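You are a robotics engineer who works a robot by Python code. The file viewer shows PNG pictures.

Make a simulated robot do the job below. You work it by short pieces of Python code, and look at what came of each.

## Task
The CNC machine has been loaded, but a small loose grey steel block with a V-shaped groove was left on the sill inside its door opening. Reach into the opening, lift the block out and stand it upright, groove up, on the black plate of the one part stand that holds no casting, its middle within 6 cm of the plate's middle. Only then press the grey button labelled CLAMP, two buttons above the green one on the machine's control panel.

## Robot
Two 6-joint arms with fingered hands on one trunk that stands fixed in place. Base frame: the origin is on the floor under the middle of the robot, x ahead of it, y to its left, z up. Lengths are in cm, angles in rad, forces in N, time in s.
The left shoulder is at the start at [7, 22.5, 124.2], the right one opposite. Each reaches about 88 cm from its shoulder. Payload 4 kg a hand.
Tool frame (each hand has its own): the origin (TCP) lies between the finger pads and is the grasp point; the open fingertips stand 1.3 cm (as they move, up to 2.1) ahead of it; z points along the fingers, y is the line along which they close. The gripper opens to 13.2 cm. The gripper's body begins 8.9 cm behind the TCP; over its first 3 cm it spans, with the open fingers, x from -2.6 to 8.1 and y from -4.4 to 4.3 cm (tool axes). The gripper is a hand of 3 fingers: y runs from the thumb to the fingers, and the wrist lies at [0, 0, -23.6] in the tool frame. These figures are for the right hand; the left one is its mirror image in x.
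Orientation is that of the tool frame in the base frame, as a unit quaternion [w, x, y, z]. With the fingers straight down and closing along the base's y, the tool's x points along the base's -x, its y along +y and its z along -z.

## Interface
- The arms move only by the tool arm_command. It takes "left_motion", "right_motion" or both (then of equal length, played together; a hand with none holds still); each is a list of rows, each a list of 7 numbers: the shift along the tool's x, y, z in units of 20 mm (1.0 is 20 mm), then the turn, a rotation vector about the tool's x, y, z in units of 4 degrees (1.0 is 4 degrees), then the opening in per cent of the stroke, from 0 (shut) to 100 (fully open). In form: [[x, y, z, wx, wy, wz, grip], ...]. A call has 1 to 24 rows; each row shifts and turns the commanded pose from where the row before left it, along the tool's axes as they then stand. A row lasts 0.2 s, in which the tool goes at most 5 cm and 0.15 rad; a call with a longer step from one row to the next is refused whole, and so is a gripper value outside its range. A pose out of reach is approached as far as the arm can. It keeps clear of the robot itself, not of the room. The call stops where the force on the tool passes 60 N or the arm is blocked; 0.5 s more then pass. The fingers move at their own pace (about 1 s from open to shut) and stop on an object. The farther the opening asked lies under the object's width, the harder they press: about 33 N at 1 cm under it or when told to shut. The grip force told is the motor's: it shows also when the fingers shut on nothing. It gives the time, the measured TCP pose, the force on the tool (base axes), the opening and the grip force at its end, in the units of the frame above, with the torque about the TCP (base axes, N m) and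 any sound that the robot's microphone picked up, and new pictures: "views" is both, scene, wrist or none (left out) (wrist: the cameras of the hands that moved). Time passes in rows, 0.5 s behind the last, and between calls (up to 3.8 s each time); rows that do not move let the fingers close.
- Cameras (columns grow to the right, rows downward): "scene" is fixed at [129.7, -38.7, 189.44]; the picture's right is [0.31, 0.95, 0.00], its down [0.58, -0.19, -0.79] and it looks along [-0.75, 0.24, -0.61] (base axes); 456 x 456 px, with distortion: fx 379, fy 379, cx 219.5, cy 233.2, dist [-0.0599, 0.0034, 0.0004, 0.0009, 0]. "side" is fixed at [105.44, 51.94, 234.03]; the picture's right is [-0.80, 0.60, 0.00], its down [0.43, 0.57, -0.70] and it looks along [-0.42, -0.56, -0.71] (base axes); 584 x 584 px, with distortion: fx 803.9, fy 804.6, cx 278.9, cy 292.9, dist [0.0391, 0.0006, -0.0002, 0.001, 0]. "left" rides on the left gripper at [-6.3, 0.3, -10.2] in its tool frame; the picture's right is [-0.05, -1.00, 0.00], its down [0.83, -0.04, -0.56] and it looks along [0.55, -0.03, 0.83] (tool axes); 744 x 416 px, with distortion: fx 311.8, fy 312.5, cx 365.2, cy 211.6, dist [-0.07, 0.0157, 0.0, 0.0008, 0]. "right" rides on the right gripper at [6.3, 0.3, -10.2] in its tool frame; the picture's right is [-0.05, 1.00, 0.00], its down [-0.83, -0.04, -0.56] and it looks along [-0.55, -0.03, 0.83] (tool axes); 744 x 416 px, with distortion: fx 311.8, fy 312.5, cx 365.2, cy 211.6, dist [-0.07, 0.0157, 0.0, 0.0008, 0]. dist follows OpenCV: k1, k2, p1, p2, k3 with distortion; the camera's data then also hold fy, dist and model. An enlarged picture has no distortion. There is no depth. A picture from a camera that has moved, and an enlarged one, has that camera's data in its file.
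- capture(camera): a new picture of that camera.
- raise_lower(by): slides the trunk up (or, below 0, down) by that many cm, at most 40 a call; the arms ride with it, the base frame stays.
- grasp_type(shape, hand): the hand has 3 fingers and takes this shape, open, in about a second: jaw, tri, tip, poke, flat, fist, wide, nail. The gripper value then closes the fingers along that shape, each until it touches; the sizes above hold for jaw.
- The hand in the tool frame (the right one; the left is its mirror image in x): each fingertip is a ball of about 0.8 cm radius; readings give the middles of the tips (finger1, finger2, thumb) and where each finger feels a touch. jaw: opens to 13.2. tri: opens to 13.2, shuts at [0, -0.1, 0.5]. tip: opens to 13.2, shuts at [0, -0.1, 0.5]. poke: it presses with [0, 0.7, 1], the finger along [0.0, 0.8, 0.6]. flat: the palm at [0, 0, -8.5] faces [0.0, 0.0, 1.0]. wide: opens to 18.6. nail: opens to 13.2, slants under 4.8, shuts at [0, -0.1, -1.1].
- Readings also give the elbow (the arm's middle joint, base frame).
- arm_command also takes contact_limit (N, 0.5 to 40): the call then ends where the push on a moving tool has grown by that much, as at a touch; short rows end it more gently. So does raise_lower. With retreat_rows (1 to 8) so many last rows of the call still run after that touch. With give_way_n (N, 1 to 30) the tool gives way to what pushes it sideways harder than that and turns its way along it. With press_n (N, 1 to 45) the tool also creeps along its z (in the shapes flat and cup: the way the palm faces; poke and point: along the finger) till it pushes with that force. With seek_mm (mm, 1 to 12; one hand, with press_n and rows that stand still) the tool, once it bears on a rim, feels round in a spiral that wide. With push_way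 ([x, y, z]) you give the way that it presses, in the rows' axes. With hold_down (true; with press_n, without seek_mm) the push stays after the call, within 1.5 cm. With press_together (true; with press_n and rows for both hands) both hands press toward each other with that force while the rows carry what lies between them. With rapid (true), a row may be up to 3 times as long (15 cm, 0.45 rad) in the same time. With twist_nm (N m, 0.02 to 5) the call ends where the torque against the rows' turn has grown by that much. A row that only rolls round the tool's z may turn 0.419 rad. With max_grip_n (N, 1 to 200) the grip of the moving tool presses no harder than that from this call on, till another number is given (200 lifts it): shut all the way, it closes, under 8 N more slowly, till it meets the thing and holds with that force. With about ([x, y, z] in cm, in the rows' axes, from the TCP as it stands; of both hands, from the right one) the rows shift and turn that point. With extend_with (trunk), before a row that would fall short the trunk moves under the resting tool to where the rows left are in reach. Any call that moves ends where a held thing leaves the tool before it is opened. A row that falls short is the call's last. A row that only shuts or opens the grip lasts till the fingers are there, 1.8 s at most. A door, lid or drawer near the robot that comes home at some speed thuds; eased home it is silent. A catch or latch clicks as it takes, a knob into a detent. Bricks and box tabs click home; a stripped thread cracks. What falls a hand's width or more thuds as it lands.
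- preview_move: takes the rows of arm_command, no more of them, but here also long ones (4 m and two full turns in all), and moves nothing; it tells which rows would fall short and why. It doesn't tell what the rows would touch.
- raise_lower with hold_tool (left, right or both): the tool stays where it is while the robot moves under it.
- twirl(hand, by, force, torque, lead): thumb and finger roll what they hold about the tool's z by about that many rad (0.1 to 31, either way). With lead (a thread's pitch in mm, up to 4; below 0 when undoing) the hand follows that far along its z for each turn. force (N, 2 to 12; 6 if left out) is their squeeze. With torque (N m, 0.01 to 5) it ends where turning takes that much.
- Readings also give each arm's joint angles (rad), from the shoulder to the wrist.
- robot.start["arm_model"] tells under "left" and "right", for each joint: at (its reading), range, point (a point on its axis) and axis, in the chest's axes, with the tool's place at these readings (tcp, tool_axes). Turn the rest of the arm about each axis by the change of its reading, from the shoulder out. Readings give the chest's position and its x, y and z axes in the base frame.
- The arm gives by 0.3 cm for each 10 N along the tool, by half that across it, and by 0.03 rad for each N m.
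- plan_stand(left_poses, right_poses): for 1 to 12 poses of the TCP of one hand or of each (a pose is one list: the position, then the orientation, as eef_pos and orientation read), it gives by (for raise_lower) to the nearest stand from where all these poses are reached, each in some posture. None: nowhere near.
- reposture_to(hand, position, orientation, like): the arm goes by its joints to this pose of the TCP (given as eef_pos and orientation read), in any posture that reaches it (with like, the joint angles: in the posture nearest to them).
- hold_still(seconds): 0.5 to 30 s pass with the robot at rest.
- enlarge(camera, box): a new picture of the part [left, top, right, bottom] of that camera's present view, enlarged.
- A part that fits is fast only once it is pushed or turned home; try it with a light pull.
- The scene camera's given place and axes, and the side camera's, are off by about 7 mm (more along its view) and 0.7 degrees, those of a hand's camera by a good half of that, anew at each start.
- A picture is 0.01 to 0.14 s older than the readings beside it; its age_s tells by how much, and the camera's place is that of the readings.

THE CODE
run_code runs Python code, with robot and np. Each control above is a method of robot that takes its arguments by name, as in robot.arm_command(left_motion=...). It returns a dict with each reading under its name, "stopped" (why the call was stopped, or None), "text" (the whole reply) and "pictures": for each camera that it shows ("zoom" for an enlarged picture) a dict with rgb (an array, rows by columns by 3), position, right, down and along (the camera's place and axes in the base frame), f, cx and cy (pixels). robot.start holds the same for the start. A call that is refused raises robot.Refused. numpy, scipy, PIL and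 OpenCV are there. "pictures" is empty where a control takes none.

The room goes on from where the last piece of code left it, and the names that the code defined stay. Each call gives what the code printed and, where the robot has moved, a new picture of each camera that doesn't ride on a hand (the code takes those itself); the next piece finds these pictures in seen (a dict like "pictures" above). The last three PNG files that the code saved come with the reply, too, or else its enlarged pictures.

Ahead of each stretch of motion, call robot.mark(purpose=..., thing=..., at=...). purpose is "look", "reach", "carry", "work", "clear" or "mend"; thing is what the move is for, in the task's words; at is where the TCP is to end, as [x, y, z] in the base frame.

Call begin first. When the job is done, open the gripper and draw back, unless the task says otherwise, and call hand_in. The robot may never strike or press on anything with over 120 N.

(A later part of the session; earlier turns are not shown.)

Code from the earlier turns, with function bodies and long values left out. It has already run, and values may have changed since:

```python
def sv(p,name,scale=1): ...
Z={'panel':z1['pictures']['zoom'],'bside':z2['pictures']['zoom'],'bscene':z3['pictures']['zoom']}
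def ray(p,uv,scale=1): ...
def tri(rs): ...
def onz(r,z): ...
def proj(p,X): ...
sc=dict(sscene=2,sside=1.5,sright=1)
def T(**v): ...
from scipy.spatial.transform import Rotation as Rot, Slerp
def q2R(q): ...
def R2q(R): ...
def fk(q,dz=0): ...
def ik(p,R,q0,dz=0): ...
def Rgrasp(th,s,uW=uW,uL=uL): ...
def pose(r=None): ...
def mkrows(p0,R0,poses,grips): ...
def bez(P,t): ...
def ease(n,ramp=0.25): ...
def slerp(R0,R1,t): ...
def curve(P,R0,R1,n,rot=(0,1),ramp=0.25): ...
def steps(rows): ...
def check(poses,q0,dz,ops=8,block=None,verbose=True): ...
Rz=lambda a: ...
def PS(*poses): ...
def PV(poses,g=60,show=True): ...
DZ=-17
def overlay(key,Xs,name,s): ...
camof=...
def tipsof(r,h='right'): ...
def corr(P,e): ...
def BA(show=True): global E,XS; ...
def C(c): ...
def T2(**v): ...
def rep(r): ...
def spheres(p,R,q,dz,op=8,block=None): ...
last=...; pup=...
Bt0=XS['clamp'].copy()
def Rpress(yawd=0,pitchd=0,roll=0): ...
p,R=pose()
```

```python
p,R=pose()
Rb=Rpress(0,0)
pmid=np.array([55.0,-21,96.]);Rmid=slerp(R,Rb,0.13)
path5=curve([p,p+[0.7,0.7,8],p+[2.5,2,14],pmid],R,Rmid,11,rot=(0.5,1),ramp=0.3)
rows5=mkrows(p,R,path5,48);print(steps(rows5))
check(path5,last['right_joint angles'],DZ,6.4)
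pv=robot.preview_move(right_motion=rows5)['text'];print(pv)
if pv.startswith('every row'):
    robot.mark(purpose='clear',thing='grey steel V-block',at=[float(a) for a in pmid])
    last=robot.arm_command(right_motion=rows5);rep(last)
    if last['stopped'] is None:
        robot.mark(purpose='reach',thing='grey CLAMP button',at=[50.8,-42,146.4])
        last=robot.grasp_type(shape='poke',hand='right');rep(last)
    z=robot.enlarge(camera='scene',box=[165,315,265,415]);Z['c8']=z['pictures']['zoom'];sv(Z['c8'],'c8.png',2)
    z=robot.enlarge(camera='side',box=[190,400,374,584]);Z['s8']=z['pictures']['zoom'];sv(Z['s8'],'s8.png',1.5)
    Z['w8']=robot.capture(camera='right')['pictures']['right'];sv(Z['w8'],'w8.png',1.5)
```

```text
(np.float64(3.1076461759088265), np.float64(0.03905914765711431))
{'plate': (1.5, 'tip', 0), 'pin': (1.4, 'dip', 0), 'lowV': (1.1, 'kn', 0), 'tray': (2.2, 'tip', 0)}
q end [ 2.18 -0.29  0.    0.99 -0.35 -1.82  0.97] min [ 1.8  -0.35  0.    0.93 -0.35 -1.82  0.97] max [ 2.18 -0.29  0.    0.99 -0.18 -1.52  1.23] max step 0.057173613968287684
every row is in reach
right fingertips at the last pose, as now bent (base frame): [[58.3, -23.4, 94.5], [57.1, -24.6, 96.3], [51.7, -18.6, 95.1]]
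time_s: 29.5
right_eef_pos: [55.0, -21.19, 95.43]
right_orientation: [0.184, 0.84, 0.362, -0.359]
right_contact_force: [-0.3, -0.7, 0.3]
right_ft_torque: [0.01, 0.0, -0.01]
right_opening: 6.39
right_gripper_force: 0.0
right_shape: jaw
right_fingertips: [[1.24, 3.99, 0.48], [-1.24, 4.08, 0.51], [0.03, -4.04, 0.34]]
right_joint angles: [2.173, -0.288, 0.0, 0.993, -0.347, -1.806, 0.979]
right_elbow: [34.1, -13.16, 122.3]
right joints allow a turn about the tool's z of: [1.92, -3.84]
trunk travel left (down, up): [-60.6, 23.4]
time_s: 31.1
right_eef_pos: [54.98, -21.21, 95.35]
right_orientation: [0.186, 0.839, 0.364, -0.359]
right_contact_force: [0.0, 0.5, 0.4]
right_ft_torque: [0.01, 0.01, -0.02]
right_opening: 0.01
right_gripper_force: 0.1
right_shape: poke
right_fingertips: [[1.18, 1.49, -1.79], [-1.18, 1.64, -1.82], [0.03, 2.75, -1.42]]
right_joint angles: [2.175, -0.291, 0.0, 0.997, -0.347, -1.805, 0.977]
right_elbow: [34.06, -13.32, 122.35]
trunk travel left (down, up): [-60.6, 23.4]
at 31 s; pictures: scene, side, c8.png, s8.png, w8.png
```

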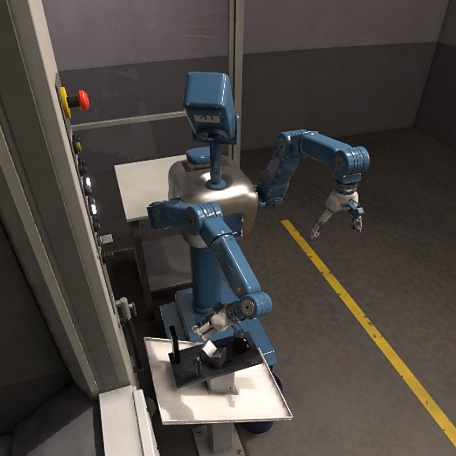

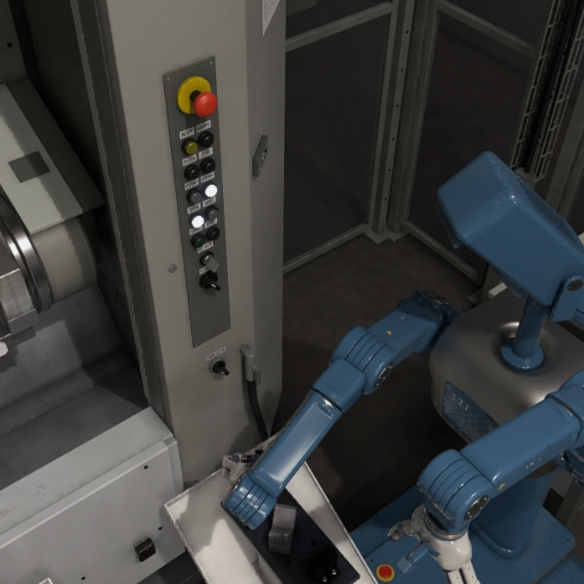

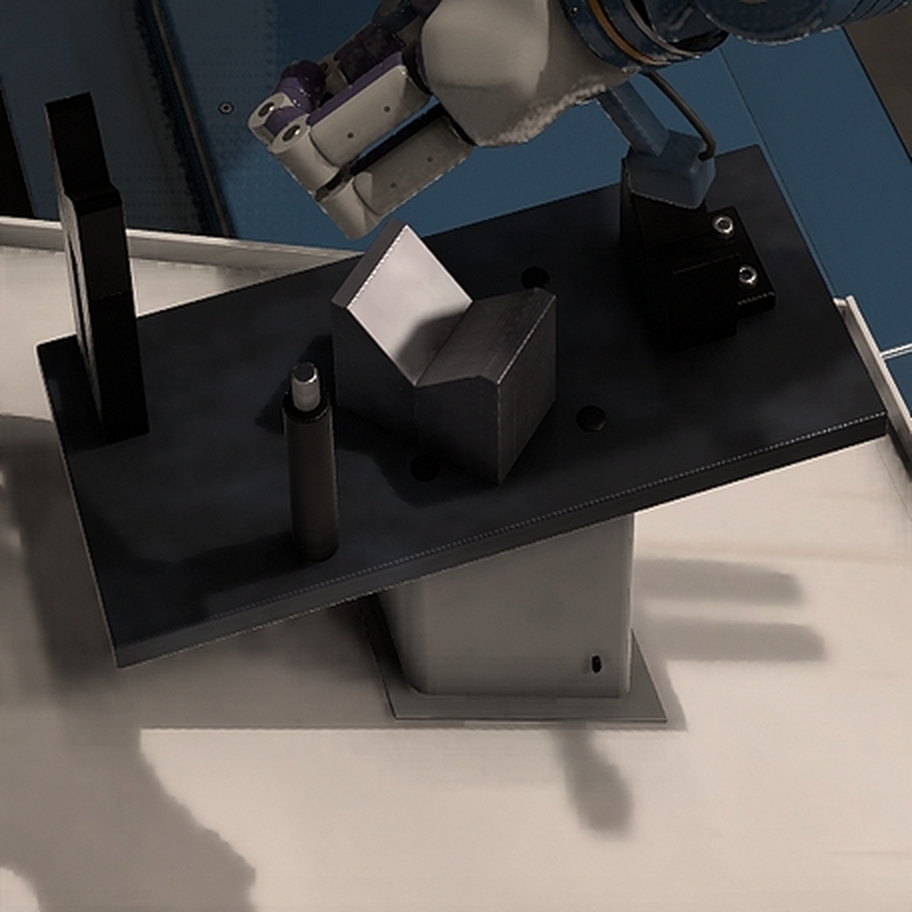

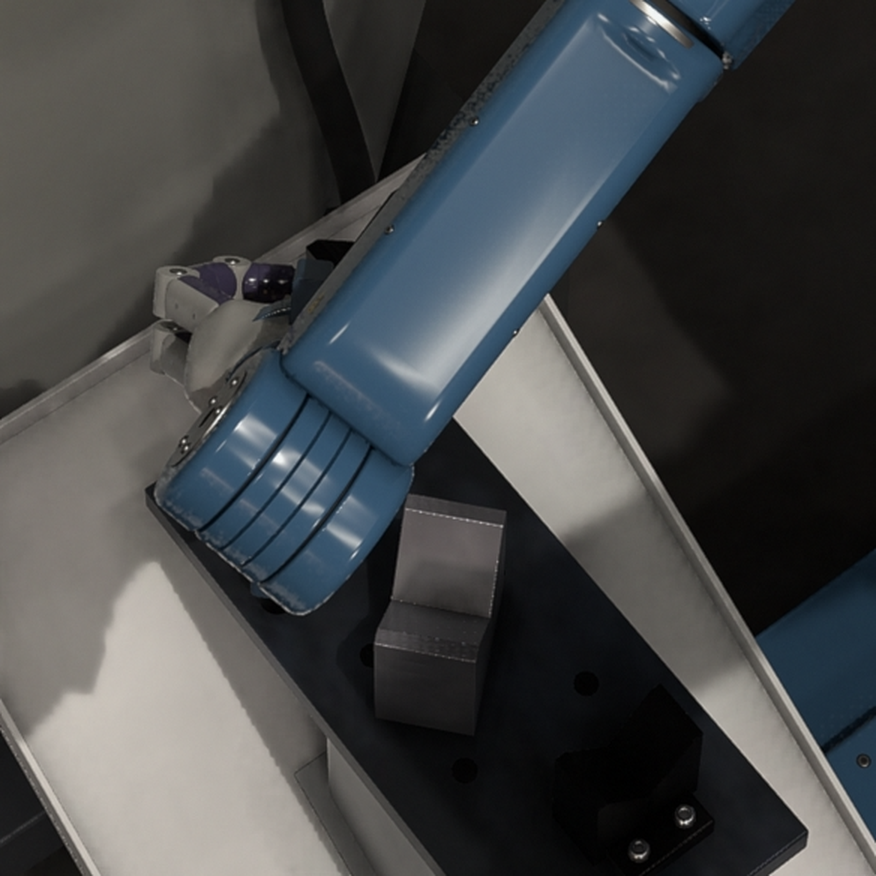

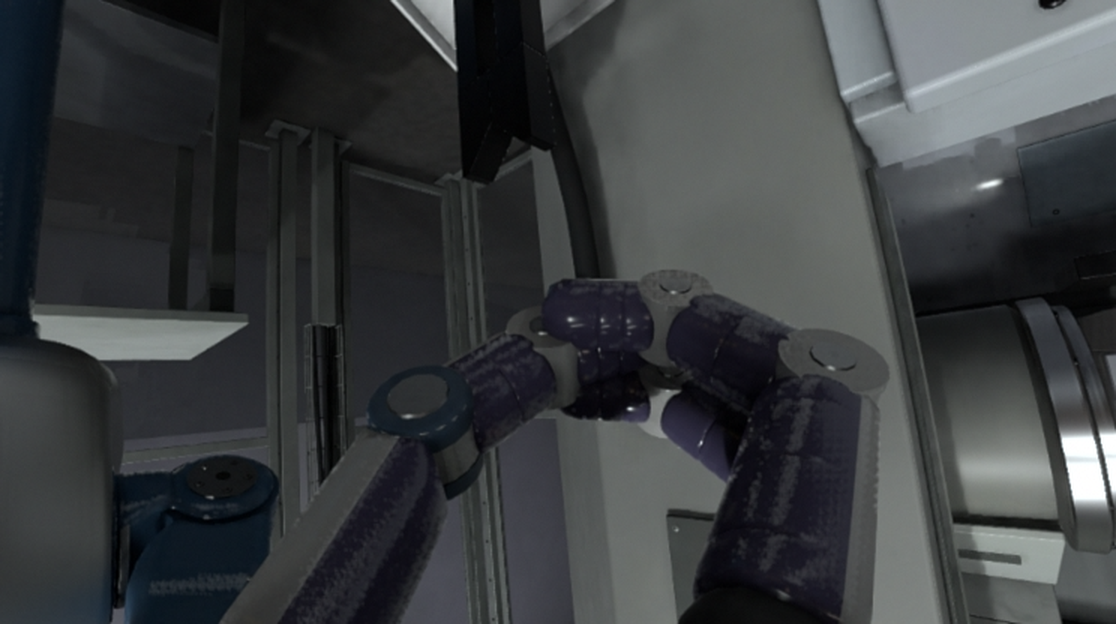

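```python
sc.update(c8=2,s8=1.5);camof.update(c8='scene',s8='side')
cs=[T2(c8=(498,383),s8=(374,643)),T2(c8=(556,295),s8=(476,660)),T2(c8=(332,301),s8=(408,494)),T2(c8=(393,219),s8=(506,511))]
for c in cs: print(c)
pc=[onz(ray(C('c8'),uv,2),70.8) for uv in[(37,345),(758,145),(886,413),(115,652)]]
print('block',np.mean([c[0] for c in cs],0),'plate',np.mean(pc,0),pc)
p,R=pose()
for pt in (0,-5):
  for roll in (90,):
    Rb=Rpress(0,pt,roll);pb=Bt0-Rb@[0,0.06,1.3]
    ppr=pb+[0,5.5,0]
    path6=curve([p,p+[-0.5,-9,10],ppr+[1.5,2,-18],ppr],R,Rb,20,rot=(0,0.92),ramp=0.25)
    rows6=mkrows(p,R,path6,100);print(pt,roll,steps(rows6),Rb)
    check(path6+[(pb,Rb)],last['right_joint angles'],DZ,4)
    print(robot.preview_move(right_motion=rows6+mkrows(ppr,Rb,[(pb,Rb),(pb-[0,1,0],Rb)],100))['text'])
```

```text
(array([ 56.69, -14.97,  77.77]), [0.04, 0.04])
(array([ 53.64, -11.6 ,  77.81]), [0.08, 0.08])
(array([ 51.1 , -19.96,  77.73]), [0.04, 0.04])
(array([ 48.1 , -16.59,  77.72]), [0.09, 0.09])
block [ 52.38 -15.78  77.76] plate [ 51.55 -15.02  70.8 ] [array([ 44.48, -30.88,  70.8 ]), array([44.54,  0.89, 70.8 ]), array([58.49,  0.84, 70.8 ]), array([ 58.69, -30.93,  70.8 ])]
0 90 (np.float64(3.6013847779634665), np.float64(0.11014769246785314)) [[ 1.  0.  0.]
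 [ 0.  0. -1.]
 [-0.  1.  0.]]
{'pillar': (1.9, 'tip', 20), 'keys': (4.9, 'tip', 12)}
q end [ 2.9  -0.08  0.    1.12 -1.5  -1.61  1.38] min [ 2.19 -0.29  0.    1.01 -1.5  -1.79  0.98] max [ 2.91 -0.08  0.    1.38 -0.35 -1.61  1.49] max step 0.10887051365339914
right hand would fall short: row 6, 7, 8, 9, 10, 11, 12, 13, 14, 15, 16, 17, 18, 19, 20, 21, 22 (row 6: the arm would meet the robot's body; short by 0.7 cm and 0.017 rad; another posture of the arm reaches the last pose; with extend_with the robot looks for a place from which the rows are in reach)
right fingertips at the last pose, as now bent (base frame): [[52.0, -41.1, 148.0], [49.6, -41.1, 148.1], [50.8, -41.5, 149.3]]
-5 90 (np.float64(3.594424264497414), np.float64(0.11446301122201753)) [[ 1.    0.    0.  ]
 [-0.    0.09 -1.  ]
 [-0.    1.    0.09]]
{'pillar': (1.6, 'tip', 20), 'keys': (4.7, 'tip', 14)}
q end [ 2.92 -0.09  0.    1.21 -1.58 -1.59  1.46] min [ 2.19 -0.3   0.    1.02 -1.58 -1.79  0.98] max [ 2.92 -0.09  0.    1.41 -0.35 -1.59  1.55] max step 0.11529707373903213
right hand would fall short: row 6, 7, 8, 9, 10, 11, 12, 13, 14, 15, 16, 17, 18, 19, 20, 21, 22 (row 6: the arm would meet the robot's body; short by 3.0 cm and 0.087 rad; another posture of the arm reaches the last pose; with extend_with the robot looks for a place from which the rows are in reach)
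right fingertips at the last pose, as now bent (base frame): [[52.0, -41.0, 147.7], [49.6, -41.0, 147.8], [50.8, -41.2, 149.0]]
at 31 s; pictures: scene, side
```

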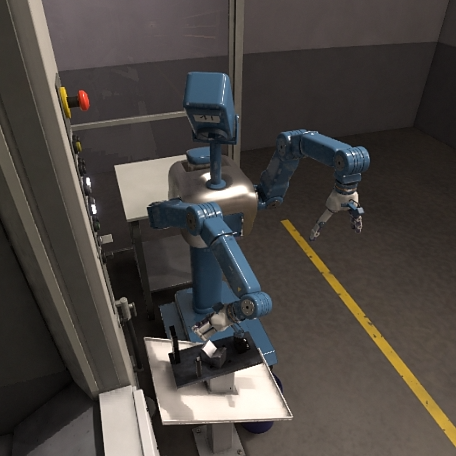

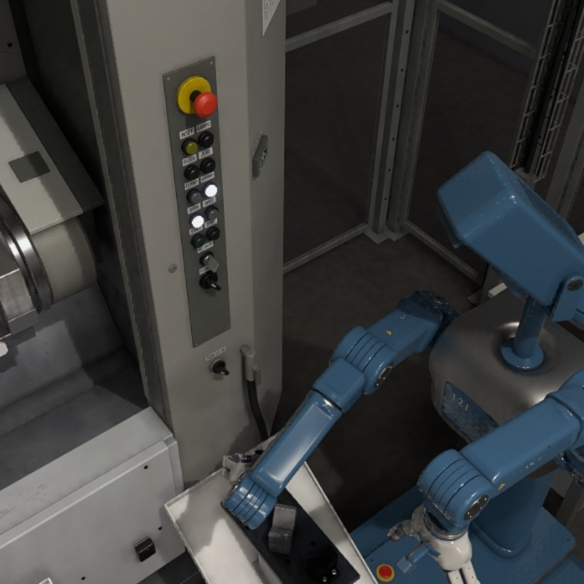

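```python
p,R=pose()
Rb=Rpress(0,0,90);pb=Bt0-Rb@[0,0.06,1.3];ppr=pb+[0,5,0]
for c1,r0 in (([0,-12,8],0.08),([0,-14,7],0.12),([0,-14,7],0.2)):
    path6=curve([p,p+c1,ppr+[1.5,2,-18],ppr],R,Rb,20,rot=(r0,0.97),ramp=0.25)
    rows6=mkrows(p,R,path6,100);print(steps(rows6))
    check(path6,last['right_joint angles'],DZ,4)
    print(robot.preview_move(right_motion=rows6+mkrows(ppr,Rb,[(pb,Rb),(pb-[0,1,0],Rb)],100))['text'][:250])
```

```text
(np.float64(3.6610495823672897), np.float64(0.11386053603418535))
{'pillar': (6.9, 'tip', 19), 'keys': (3.9, 'tip', 12)}
q end [ 2.89 -0.18  0.    1.08 -1.41 -1.66  1.36] min [ 2.18 -0.28  0.    1.01 -1.41 -1.8   0.94] max [ 2.9  -0.18  0.    1.33 -0.35 -1.65  1.41] max step 0.08556219664904319
every row is in reach
right fingertips at the last pose, as now bent (base frame): [[52.0, -41.1, 148.0], [49.6, -41.1, 148.1], [50.8, -41.5, 149.3]]
(np.float64(3.701818672995414), np.float64(0.11921867890638232))
{'pillar': (6.9, 'tip', 19), 'keys': (3.6, 'tip', 12)}
q end [ 2.89 -0.18  0.    1.08 -1.41 -1.66  1.36] min [ 2.18 -0.28  0.    1.01 -1.41 -1.8   0.91] max [ 2.9  -0.18  0.    1.33 -0.35 -1.65  1.41] max step 0.08985212594393
every row is in reach
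right fingertips at the last pose, as now bent (base frame): [[52.1, -41.1, 148.0], [49.7, -41.1, 148.1], [50.9, -41.5, 149.3]]
(np.float64(3.7018186729954152), np.float64(0.13160503515639613))
{'pillar': (6.9, 'tip', 19), 'keys': (3.5, 'tip', 12)}
q end [ 2.89 -0.18  0.    1.08 -1.41 -1.66  1.36] min [ 2.18 -0.28  0.    1.01 -1.41 -1.82  0.87] max [ 2.9  -0.14  0.    1.28 -0.35 -1.65  1.41] max step 0.09122678079777202
every row is in reach
right fingertips at the last pose, as now bent (base frame): [[52.1, -41.1, 148.0], [49.7, -41.1, 148.1], [50.9, -41.5, 149.3]]
at 31 s; pictures: scene, side
```

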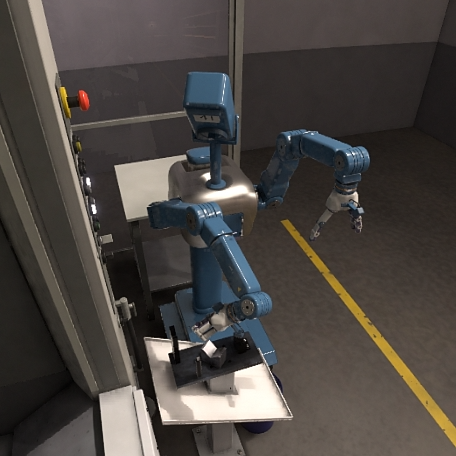

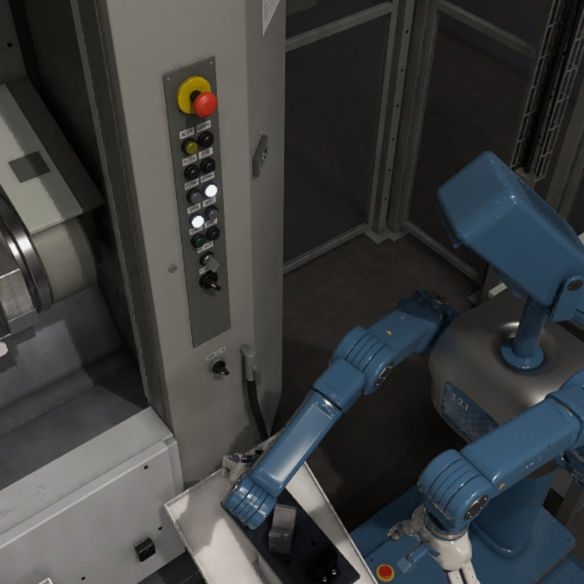

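```python
path6=curve([p,p+[0,-12,8],ppr+[1.5,2,-18],ppr],R,Rb,20,rot=(0.08,0.97),ramp=0.25)
rows6=mkrows(p,R,path6,100)
robot.mark(purpose='reach',thing='grey CLAMP button',at=[float(a) for a in ppr])
last=robot.arm_command(right_motion=rows6,views='wrist');rep(last)
Z['w9']=last['pictures']['right'];sc['w9']=1.5;camof['w9']='right'
p,R=pose();print(p-ppr,Rot.from_matrix(R@Rb.T).as_rotvec()*57.3)
bt=[XS[k] for k in('clamp','unclamp','open','start','reset')]
overlay(C('w9'),bt+tipsof(last),'w9.png',1.5)
z=robot.enlarge(camera='side',box=[165,150,285,270]);Z['s9']=z['pictures']['zoom'];sc['s9']=1.5;camof['s9']='side';overlay(C('s9'),bt[:1]+tipsof(last),'s9.png',1.5)
z=robot.enlarge(camera='scene',box=[70,140,170,240]);Z['c9']=z['pictures']['zoom'];sc['c9']=2;camof['c9']='scene';overlay(C('c9'),bt[:1]+tipsof(last),'c9.png',2)
```

```text
time_s: 36.3
right_eef_pos: [51.05, -36.92, 146.62]
right_orientation: [0.706, 0.708, 0.002, -0.002]
right_contact_force: [-0.2, 0.4, 0.3]
right_ft_torque: [-0.07, 0.04, 0.04]
right_opening: 0.01
right_gripper_force: 0.0
right_shape: poke
right_fingertips: [[1.27, 1.53, -1.96], [-1.14, 1.53, -1.98], [0.01, 2.8, -1.64]]
right_joint angles: [2.875, -0.183, 0.0, 1.054, -1.41, -1.662, 1.342]
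right_elbow: [18.35, -16.54, 137.12]
right joints allow a turn about the tool's z of: [1.571, -4.189]
trunk travel left (down, up): [-60.6, 23.4]
[0.22 0.12 0.33] [ 0.16  0.32 -0.  ]
w9.png [ 50.83 -43.34 146.35] [528.06 233.21]
w9.png [ 47.74 -43.23 146.62] [539.42 301.42]
w9.png [ 50.92 -43.23 141.15] [396.89 238.95]
w9.png [ 50.87 -43.22 136.27] [279.94 246.85]
w9.png [ 51.03 -43.13 156.88] [798.59 219.83]
w9.png [ 52.33 -34.96 148.15] [591.05 318.23]
w9.png [ 49.92 -34.94 148.16] [591.28 398.02]
w9.png [ 51.08 -35.29 149.42] [641.98 351.36]
s9.png [ 50.83 -43.34 146.35] [228.   351.73]
s9.png [ 52.33 -34.96 148.15] [369.38 502.16]
s9.png [ 49.92 -34.94 148.16] [458.68 461.03]
s9.png [ 51.08 -35.29 149.42] [405.03 429.29]
c9.png [ 50.83 -43.34 146.35] [183.79 455.43]
c9.png [ 52.33 -34.96 148.15] [519.22 365.77]
c9.png [ 49.92 -34.94 148.16] [507.82 320.84]
c9.png [ 51.08 -35.29 149.42] [491.67 299.28]
at 36 s; pictures: scene, side, w9.png, s9.png, c9.png
```

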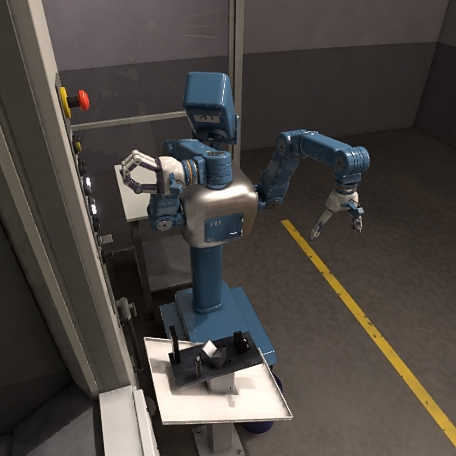

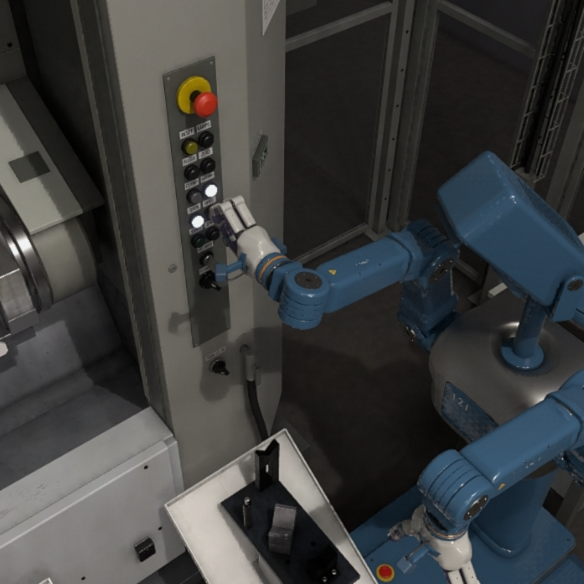

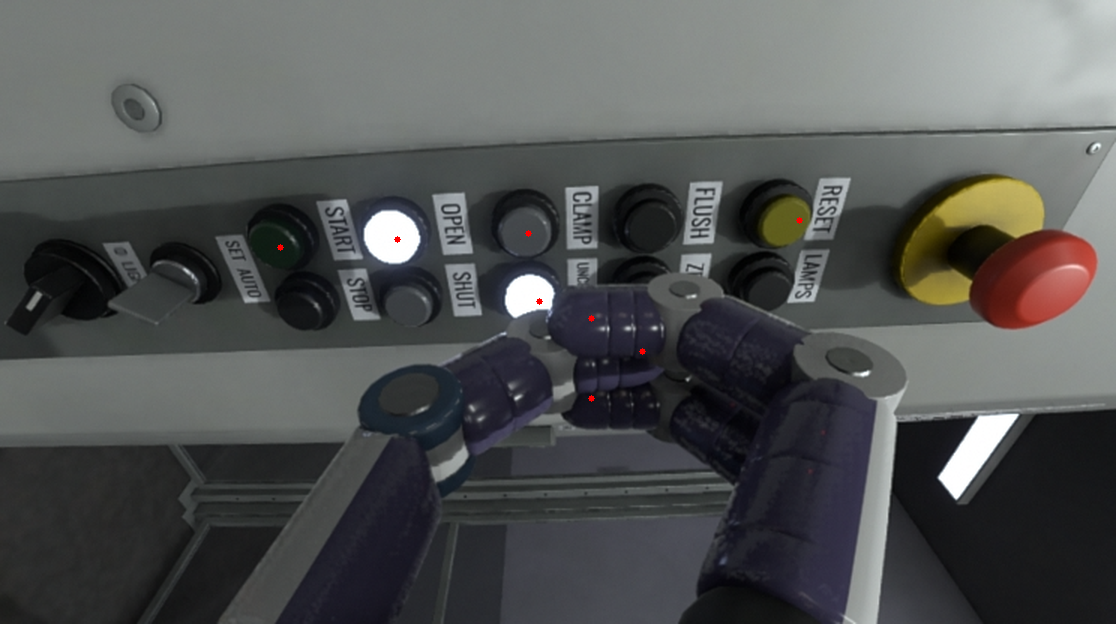

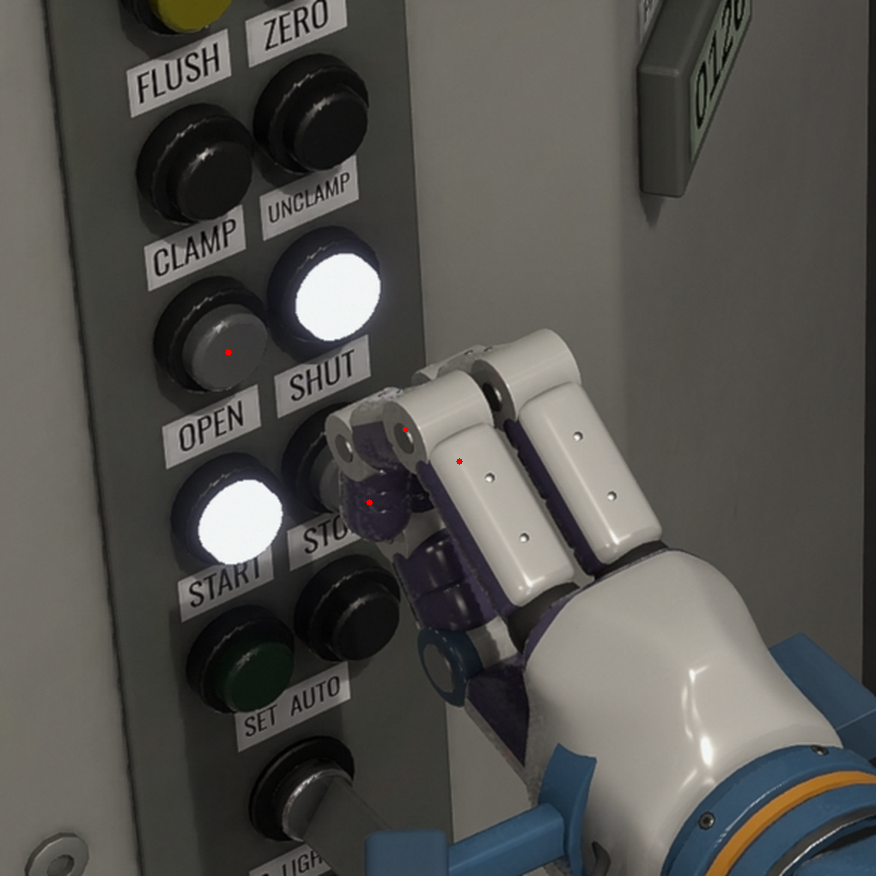

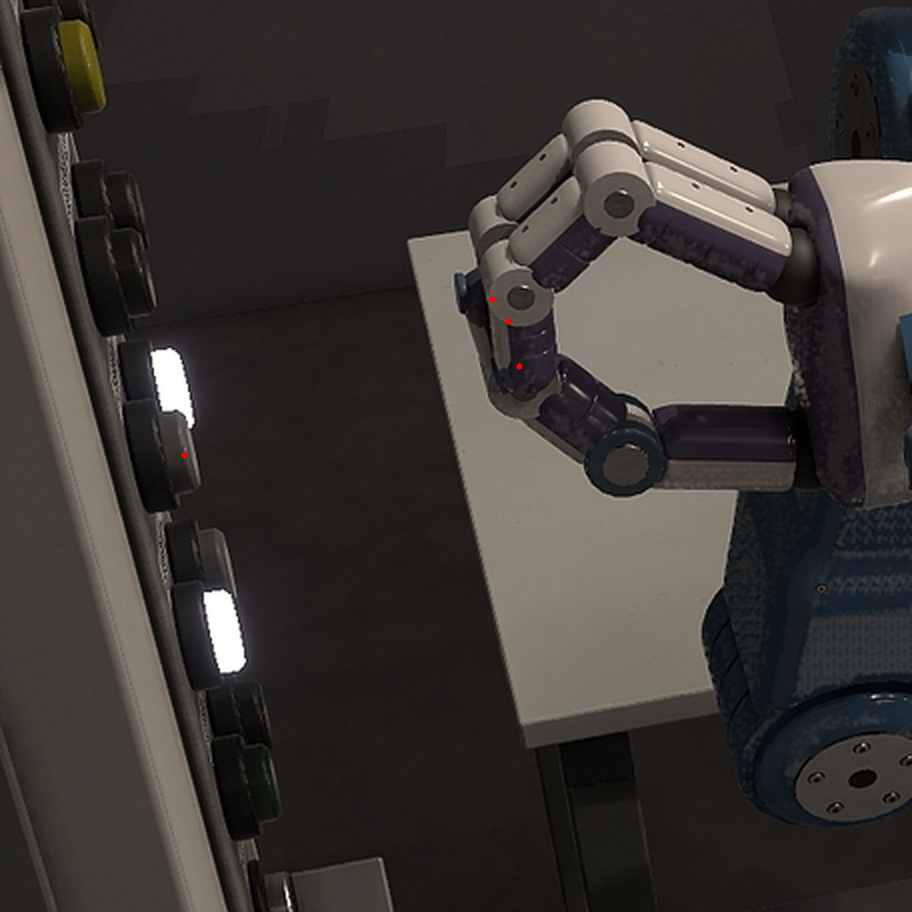

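```python
robot.mark(purpose='mend',thing='poking finger for the grey CLAMP button',at=[float(a) for a in p])
last=robot.grasp_type(shape='poke',hand='right');rep(last)
z=robot.enlarge(camera='scene',box=[70,140,170,240]);Z['c10']=z['pictures']['zoom'];sc['c10']=2;camof['c10']='scene';overlay(C('c10'),bt[:1]+tipsof(last),'c10.png',2)
```

```text
time_s: 37.2
right_eef_pos: [51.04, -36.91, 146.63]
right_orientation: [0.706, 0.708, 0.002, -0.002]
right_contact_force: [-0.2, -0.6, -0.5]
right_ft_torque: [0.05, 0.03, 0.02]
right_opening: 0.01
right_gripper_force: 0.1
right_shape: poke
right_fingertips: [[1.27, 1.53, -1.96], [-1.14, 1.53, -1.98], [0.01, 2.8, -1.64]]
right_joint angles: [2.875, -0.183, 0.0, 1.054, -1.41, -1.662, 1.342]
right_elbow: [18.35, -16.54, 137.12]
trunk travel left (down, up): [-60.6, 23.4]
c10.png [ 50.83 -43.34 146.35] [183.79 455.43]
c10.png [ 52.32 -34.95 148.16] [519.51 365.16]
c10.png [ 49.91 -34.93 148.17] [508.1  320.24]
c10.png [ 51.07 -35.28 149.43] [491.96 298.68]
at 37 s; pictures: scene, side, c10.png
```

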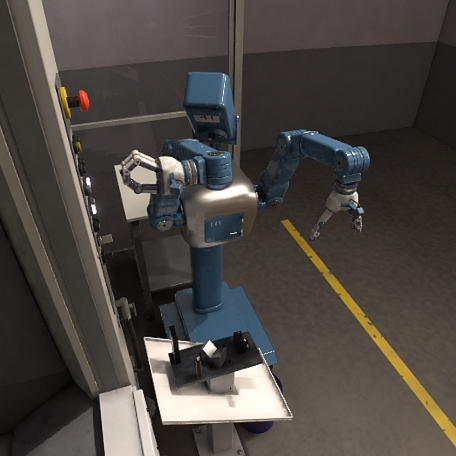

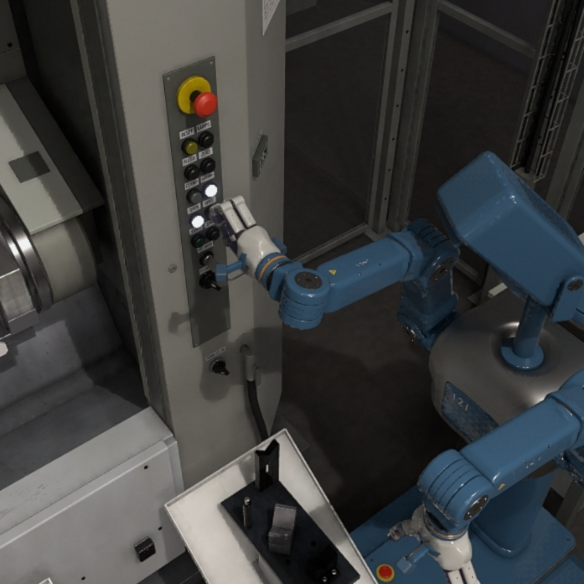

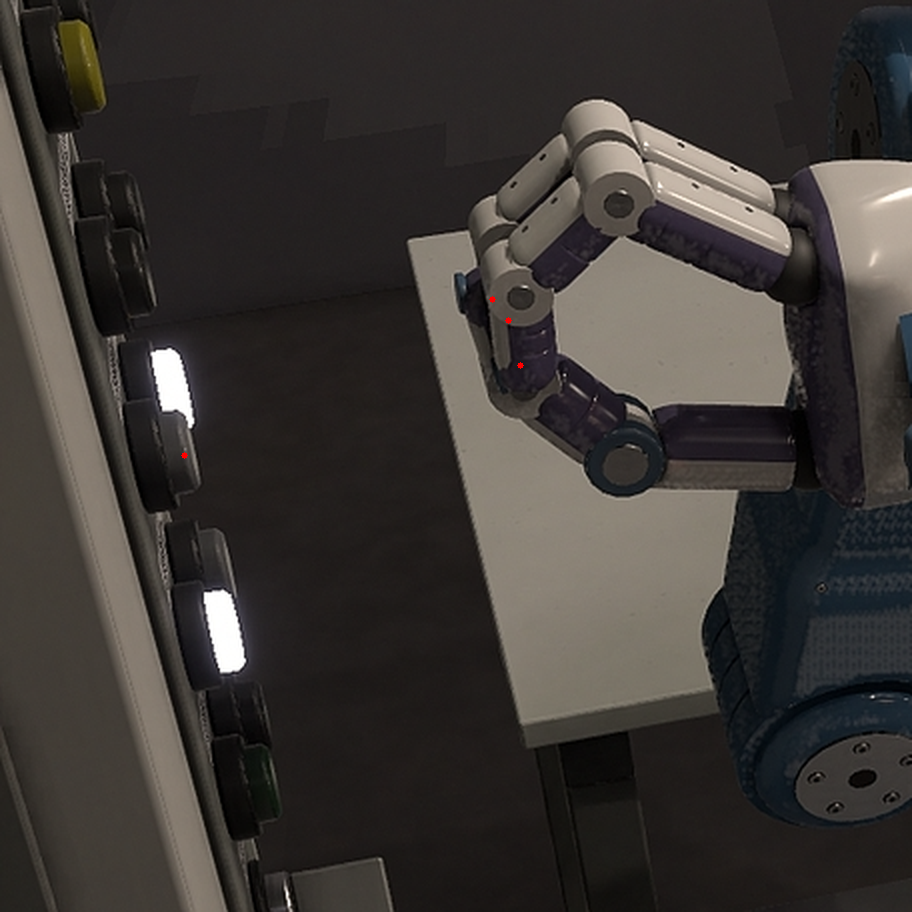

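```python
p,R=pose()
Bt1=np.array([50.8,-43.2,146.25])
pa=Bt1-Rb@[0,0.06,1.3]+[0,4,0]
robot.mark(purpose='reach',thing='grey CLAMP button',at=[float(a) for a in pa])
last=robot.arm_command(right_motion=mkrows(p,R,curve([p,pa],R,Rb,4,ramp=0.4),0),contact_limit=6);rep(last)
p,R=pose()
z=robot.enlarge(camera='scene',box=[70,140,170,240]);Z['c10']=z['pictures']['zoom'];overlay(C('c10'),[Bt1]+tipsof(last),'c10.png',2)
```

```text
time_s: 38.2
right_eef_pos: [50.67, -37.93, 146.14]
right_orientation: [0.708, 0.706, -0.001, 0.0]
right_contact_force: [-0.8, 0.3, -0.2]
right_ft_torque: [-0.01, 0.0, 0.0]
right_opening: 0.01
right_gripper_force: 0.1
right_shape: poke
right_fingertips: [[1.27, 1.53, -1.96], [-1.14, 1.53, -1.98], [0.01, 2.8, -1.64]]
right_joint angles: [2.897, -0.168, 0.0, 1.107, -1.422, -1.648, 1.379]
right_elbow: [17.61, -16.84, 137.53]
right joints allow a turn about the tool's z of: [1.571, -4.363]
trunk travel left (down, up): [-60.6, 23.4]
c10.png [ 50.8  -43.2  146.25] [190.47 457.1 ]
c10.png [ 51.94 -35.97 147.67] [479.75 381.94]
c10.png [ 49.53 -35.94 147.66] [469.46 337.42]
c10.png [ 50.68 -36.28 148.94] [452.71 315.72]
at 38 s; pictures: scene, side, c10.png
```

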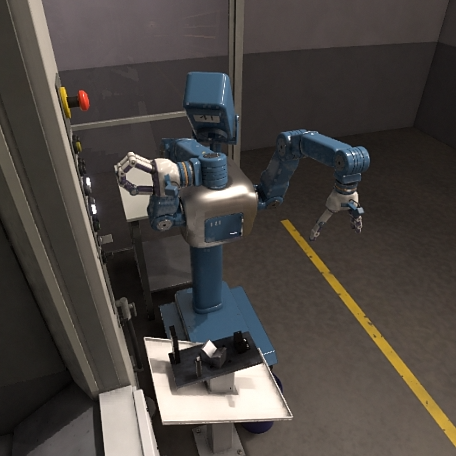

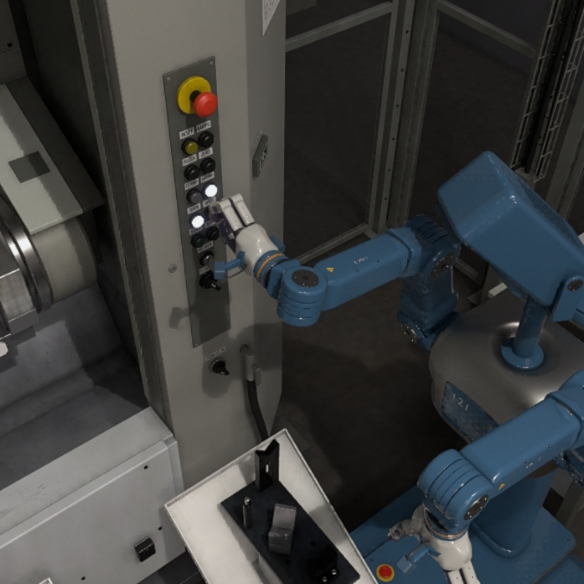

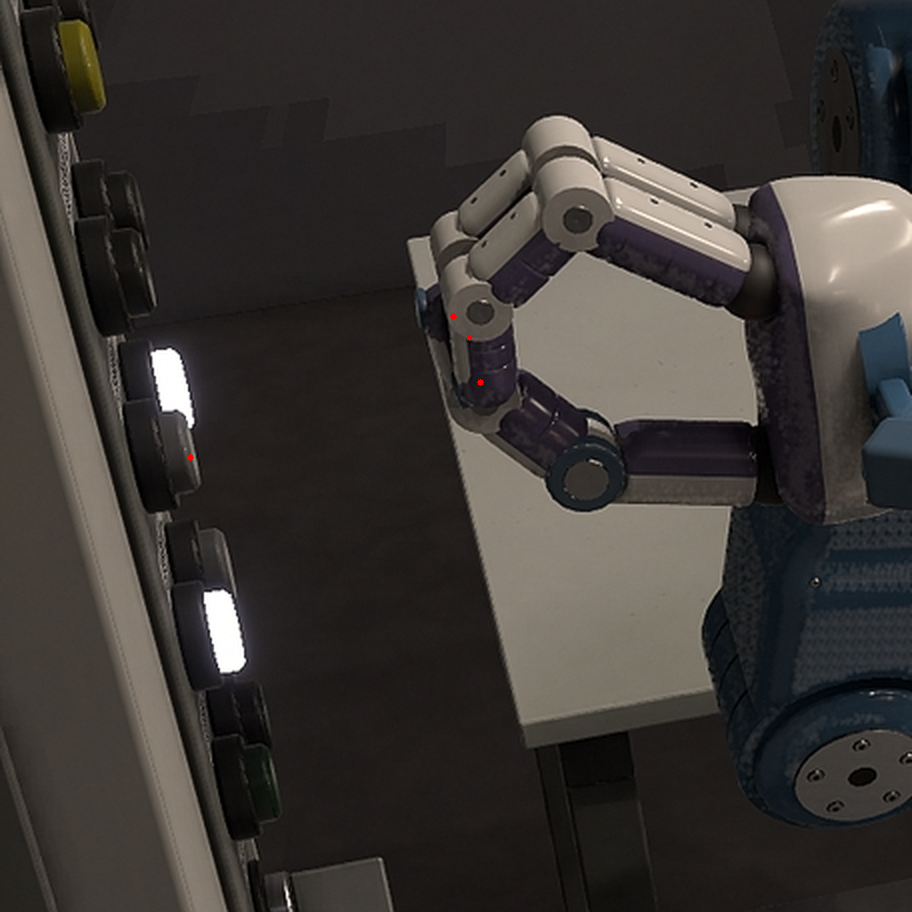

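```python
pa=Bt1-Rb@[-1.2,0.8,1.3]+[0,2.5,0]
robot.mark(purpose='mend',thing='fingertip for the grey CLAMP button',at=[float(a) for a in pa])
last=robot.grasp_type(shape='jaw',hand='right');print(last['right_fingertips'],last['right_contact_force'],last['stopped'])
p,R=pose()
robot.mark(purpose='reach',thing='grey CLAMP button',at=[float(a) for a in pa])
last=robot.arm_command(right_motion=mkrows(p,R,curve([p,pa],R,Rb,7,ramp=0.4),0),contact_limit=6,views='wrist');rep(last)
p,R=pose();print(p-pa,tipsof(last))
z=robot.enlarge(camera='right',box=[270,110,470,260]);Z['w11']=z['pictures']['zoom'];sc['w11']=1.5;camof['w11']='right';overlay(C('w11'),[Bt1]+tipsof(last),'w11.png',1.5)
z=robot.enlarge(camera='scene',box=[70,150,140,220]);Z['c11']=z['pictures']['zoom'];sc['c11']=2;camof['c11']='scene';overlay(C('c11'),[Bt1]+tipsof(last),'c11.png',2)
z=robot.enlarge(camera='side',box=[165,160,265,260]);Z['s11']=z['pictures']['zoom'];sc['s11']=1.5;camof['s11']='side';overlay(C('s11'),[Bt1]+tipsof(last),'s11.png',1.5)
```

```text
[[1.26, 6.66, 0.59], [-1.22, 6.75, 0.63], [-0.01, -6.72, 0.66]] [-0.2, -0.4, -0.4] None
time_s: 45.8
right_eef_pos: [51.94, -39.45, 145.46]
right_orientation: [0.707, 0.707, -0.001, 0.0]
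right_contact_force: [0.4, -0.8, -0.4]
right_ft_torque: [-0.01, -0.03, 0.0]
right_opening: 1.42
right_gripper_force: 0.0
right_shape: jaw
right_fingertips: [[1.16, 0.36, 0.54], [-1.19, 0.5, 0.54], [-0.03, -2.62, 0.44]]
right_joint angles: [2.861, -0.134, 0.0, 1.086, -1.452, -1.635, 1.393]
right_elbow: [18.92, -18.17, 136.98]
right joints allow a turn about the tool's z of: [1.571, -4.363]
trunk travel left (down, up): [-60.6, 23.4]
[-0.06 -0.05  0.01] [array([ 53.1 , -39.99, 145.82]), array([ 50.75, -39.99, 145.96]), array([ 51.91, -39.89, 142.84])]
w11.png [ 50.8  -43.2  146.25] [551.77 342.3 ]
w11.png [ 53.1  -39.99 145.82] [501.87 307.01]
w11.png [ 50.75 -39.99 145.96] [529.49 495.67]
w11.png [ 51.91 -39.89 142.84] [224.48 426.25]
c11.png [ 50.8  -43.2  146.25] [269.72 520.59]
c11.png [ 53.1  -39.99 145.82] [472.35 575.32]
c11.png [ 50.75 -39.99 145.96] [459.67 503.07]
c11.png [ 51.91 -39.89 142.84] [503.92 683.51]
s11.png [ 50.8  -43.2  146.25] [279.15 341.66]
s11.png [ 53.1  -39.99 145.82] [270.69 487.99]
s11.png [ 50.75 -39.99 145.96] [372.43 436.15]
s11.png [ 51.91 -39.89 142.84] [334.78 584.56]
at 46 s; pictures: scene, side, w11.png, c11.png, s11.png
```

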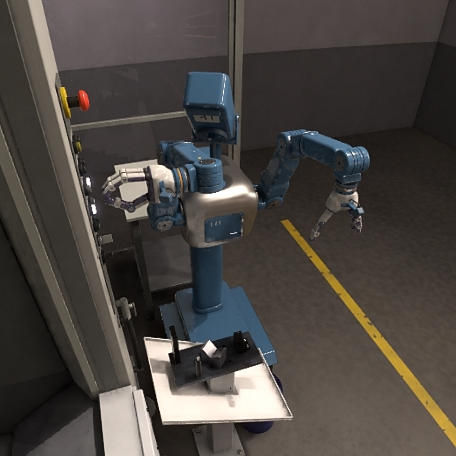

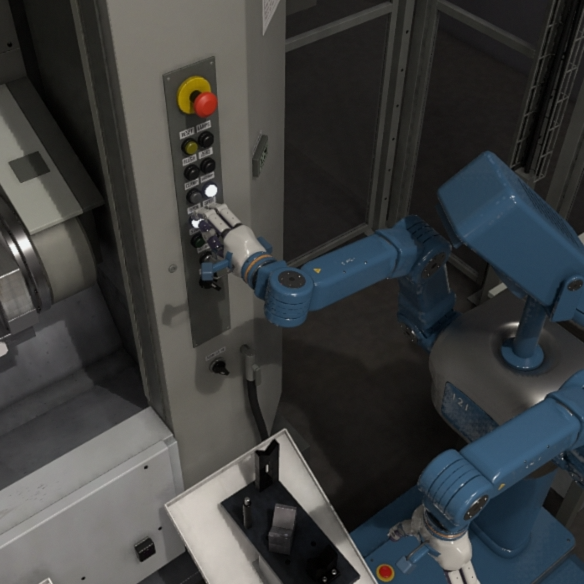

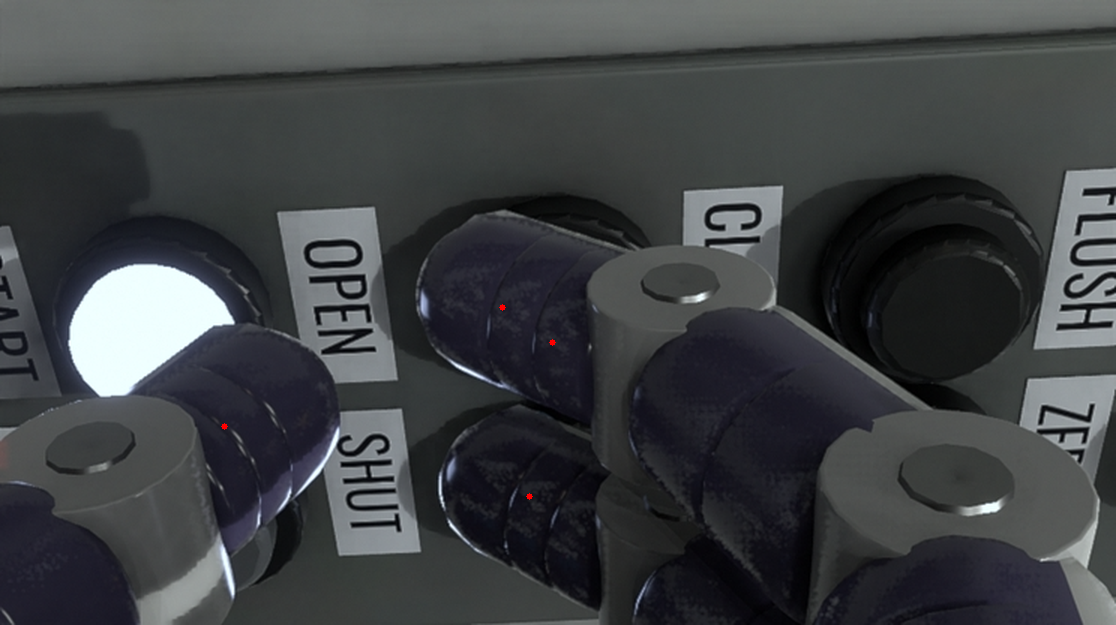

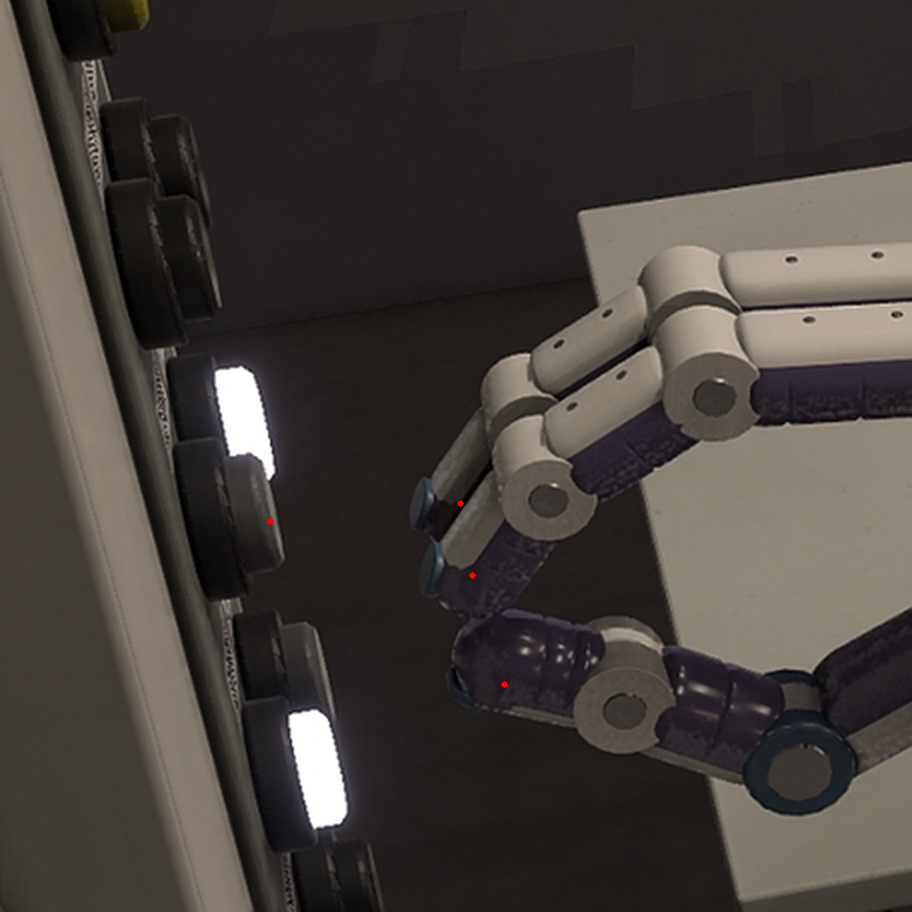

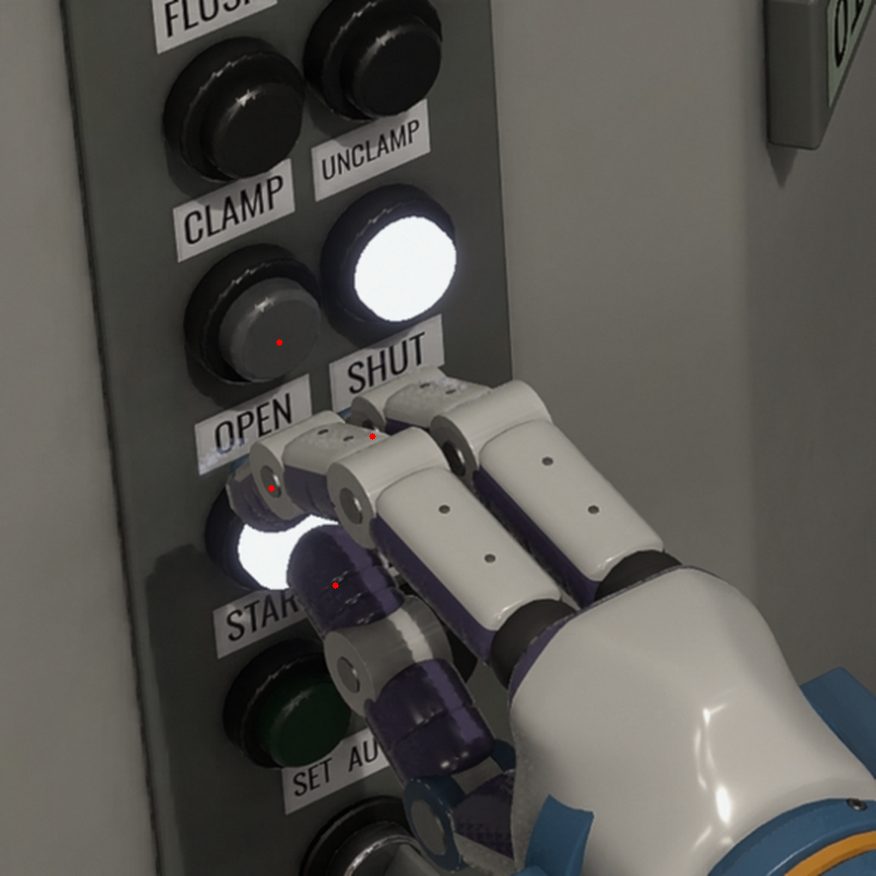

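```python
last=robot.hold_still(seconds=0.5);rep(last)
p,R=pose();print(tipsof(last))
z=robot.enlarge(camera='right',box=[270,110,470,260]);Z['w11']=z['pictures']['zoom'];overlay(C('w11'),[Bt1]+tipsof(last),'w11.png',1.5)
z=robot.enlarge(camera='scene',box=[70,150,140,220]);Z['c11']=z['pictures']['zoom'];overlay(C('c11'),[Bt1]+tipsof(last),'c11.png',2)
```

```text
time_s: 46.9
right_eef_pos: [51.94, -39.43, 145.47]
right_orientation: [0.708, 0.706, -0.001, 0.0]
right_contact_force: [-0.6, 0.4, -0.1]
right_mean force: [0.4, 0.07, -0.53]
right_ft_torque: [0.01, 0.0, -0.02]
right_opening: 0.01
right_gripper_force: 0.0
right_shape: jaw
right_fingertips: [[1.16, 0.36, 0.54], [-1.19, 0.5, 0.54], [0.01, -1.21, 0.4]]
right_joint angles: [2.861, -0.134, 0.0, 1.086, -1.452, -1.635, 1.393]
right_elbow: [18.84, -18.41, 137.29]
trunk travel left (down, up): [-60.6, 23.4]
[array([ 53.1 , -39.97, 145.83]), array([ 50.75, -39.97, 145.97]), array([ 51.95, -39.83, 144.26])]
w11.png [ 50.8  -43.2  146.25] [550.83 342.06]
w11.png [ 53.1  -39.97 145.83] [501.84 307.65]
w11.png [ 50.75 -39.97 145.97] [529.5 496.4]
w11.png [ 51.95 -39.83 144.26] [357.95 419.26]
c11.png [ 50.8  -43.2  146.25] [269.72 520.59]
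c11.png [ 53.1  -39.97 145.83] [473.46 574.55]
c11.png [ 50.75 -39.97 145.97] [460.78 502.31]
c11.png [ 51.95 -39.83 144.26] [492.51 616.83]
at 47 s; pictures: scene, side, w11.png, c11.png
```

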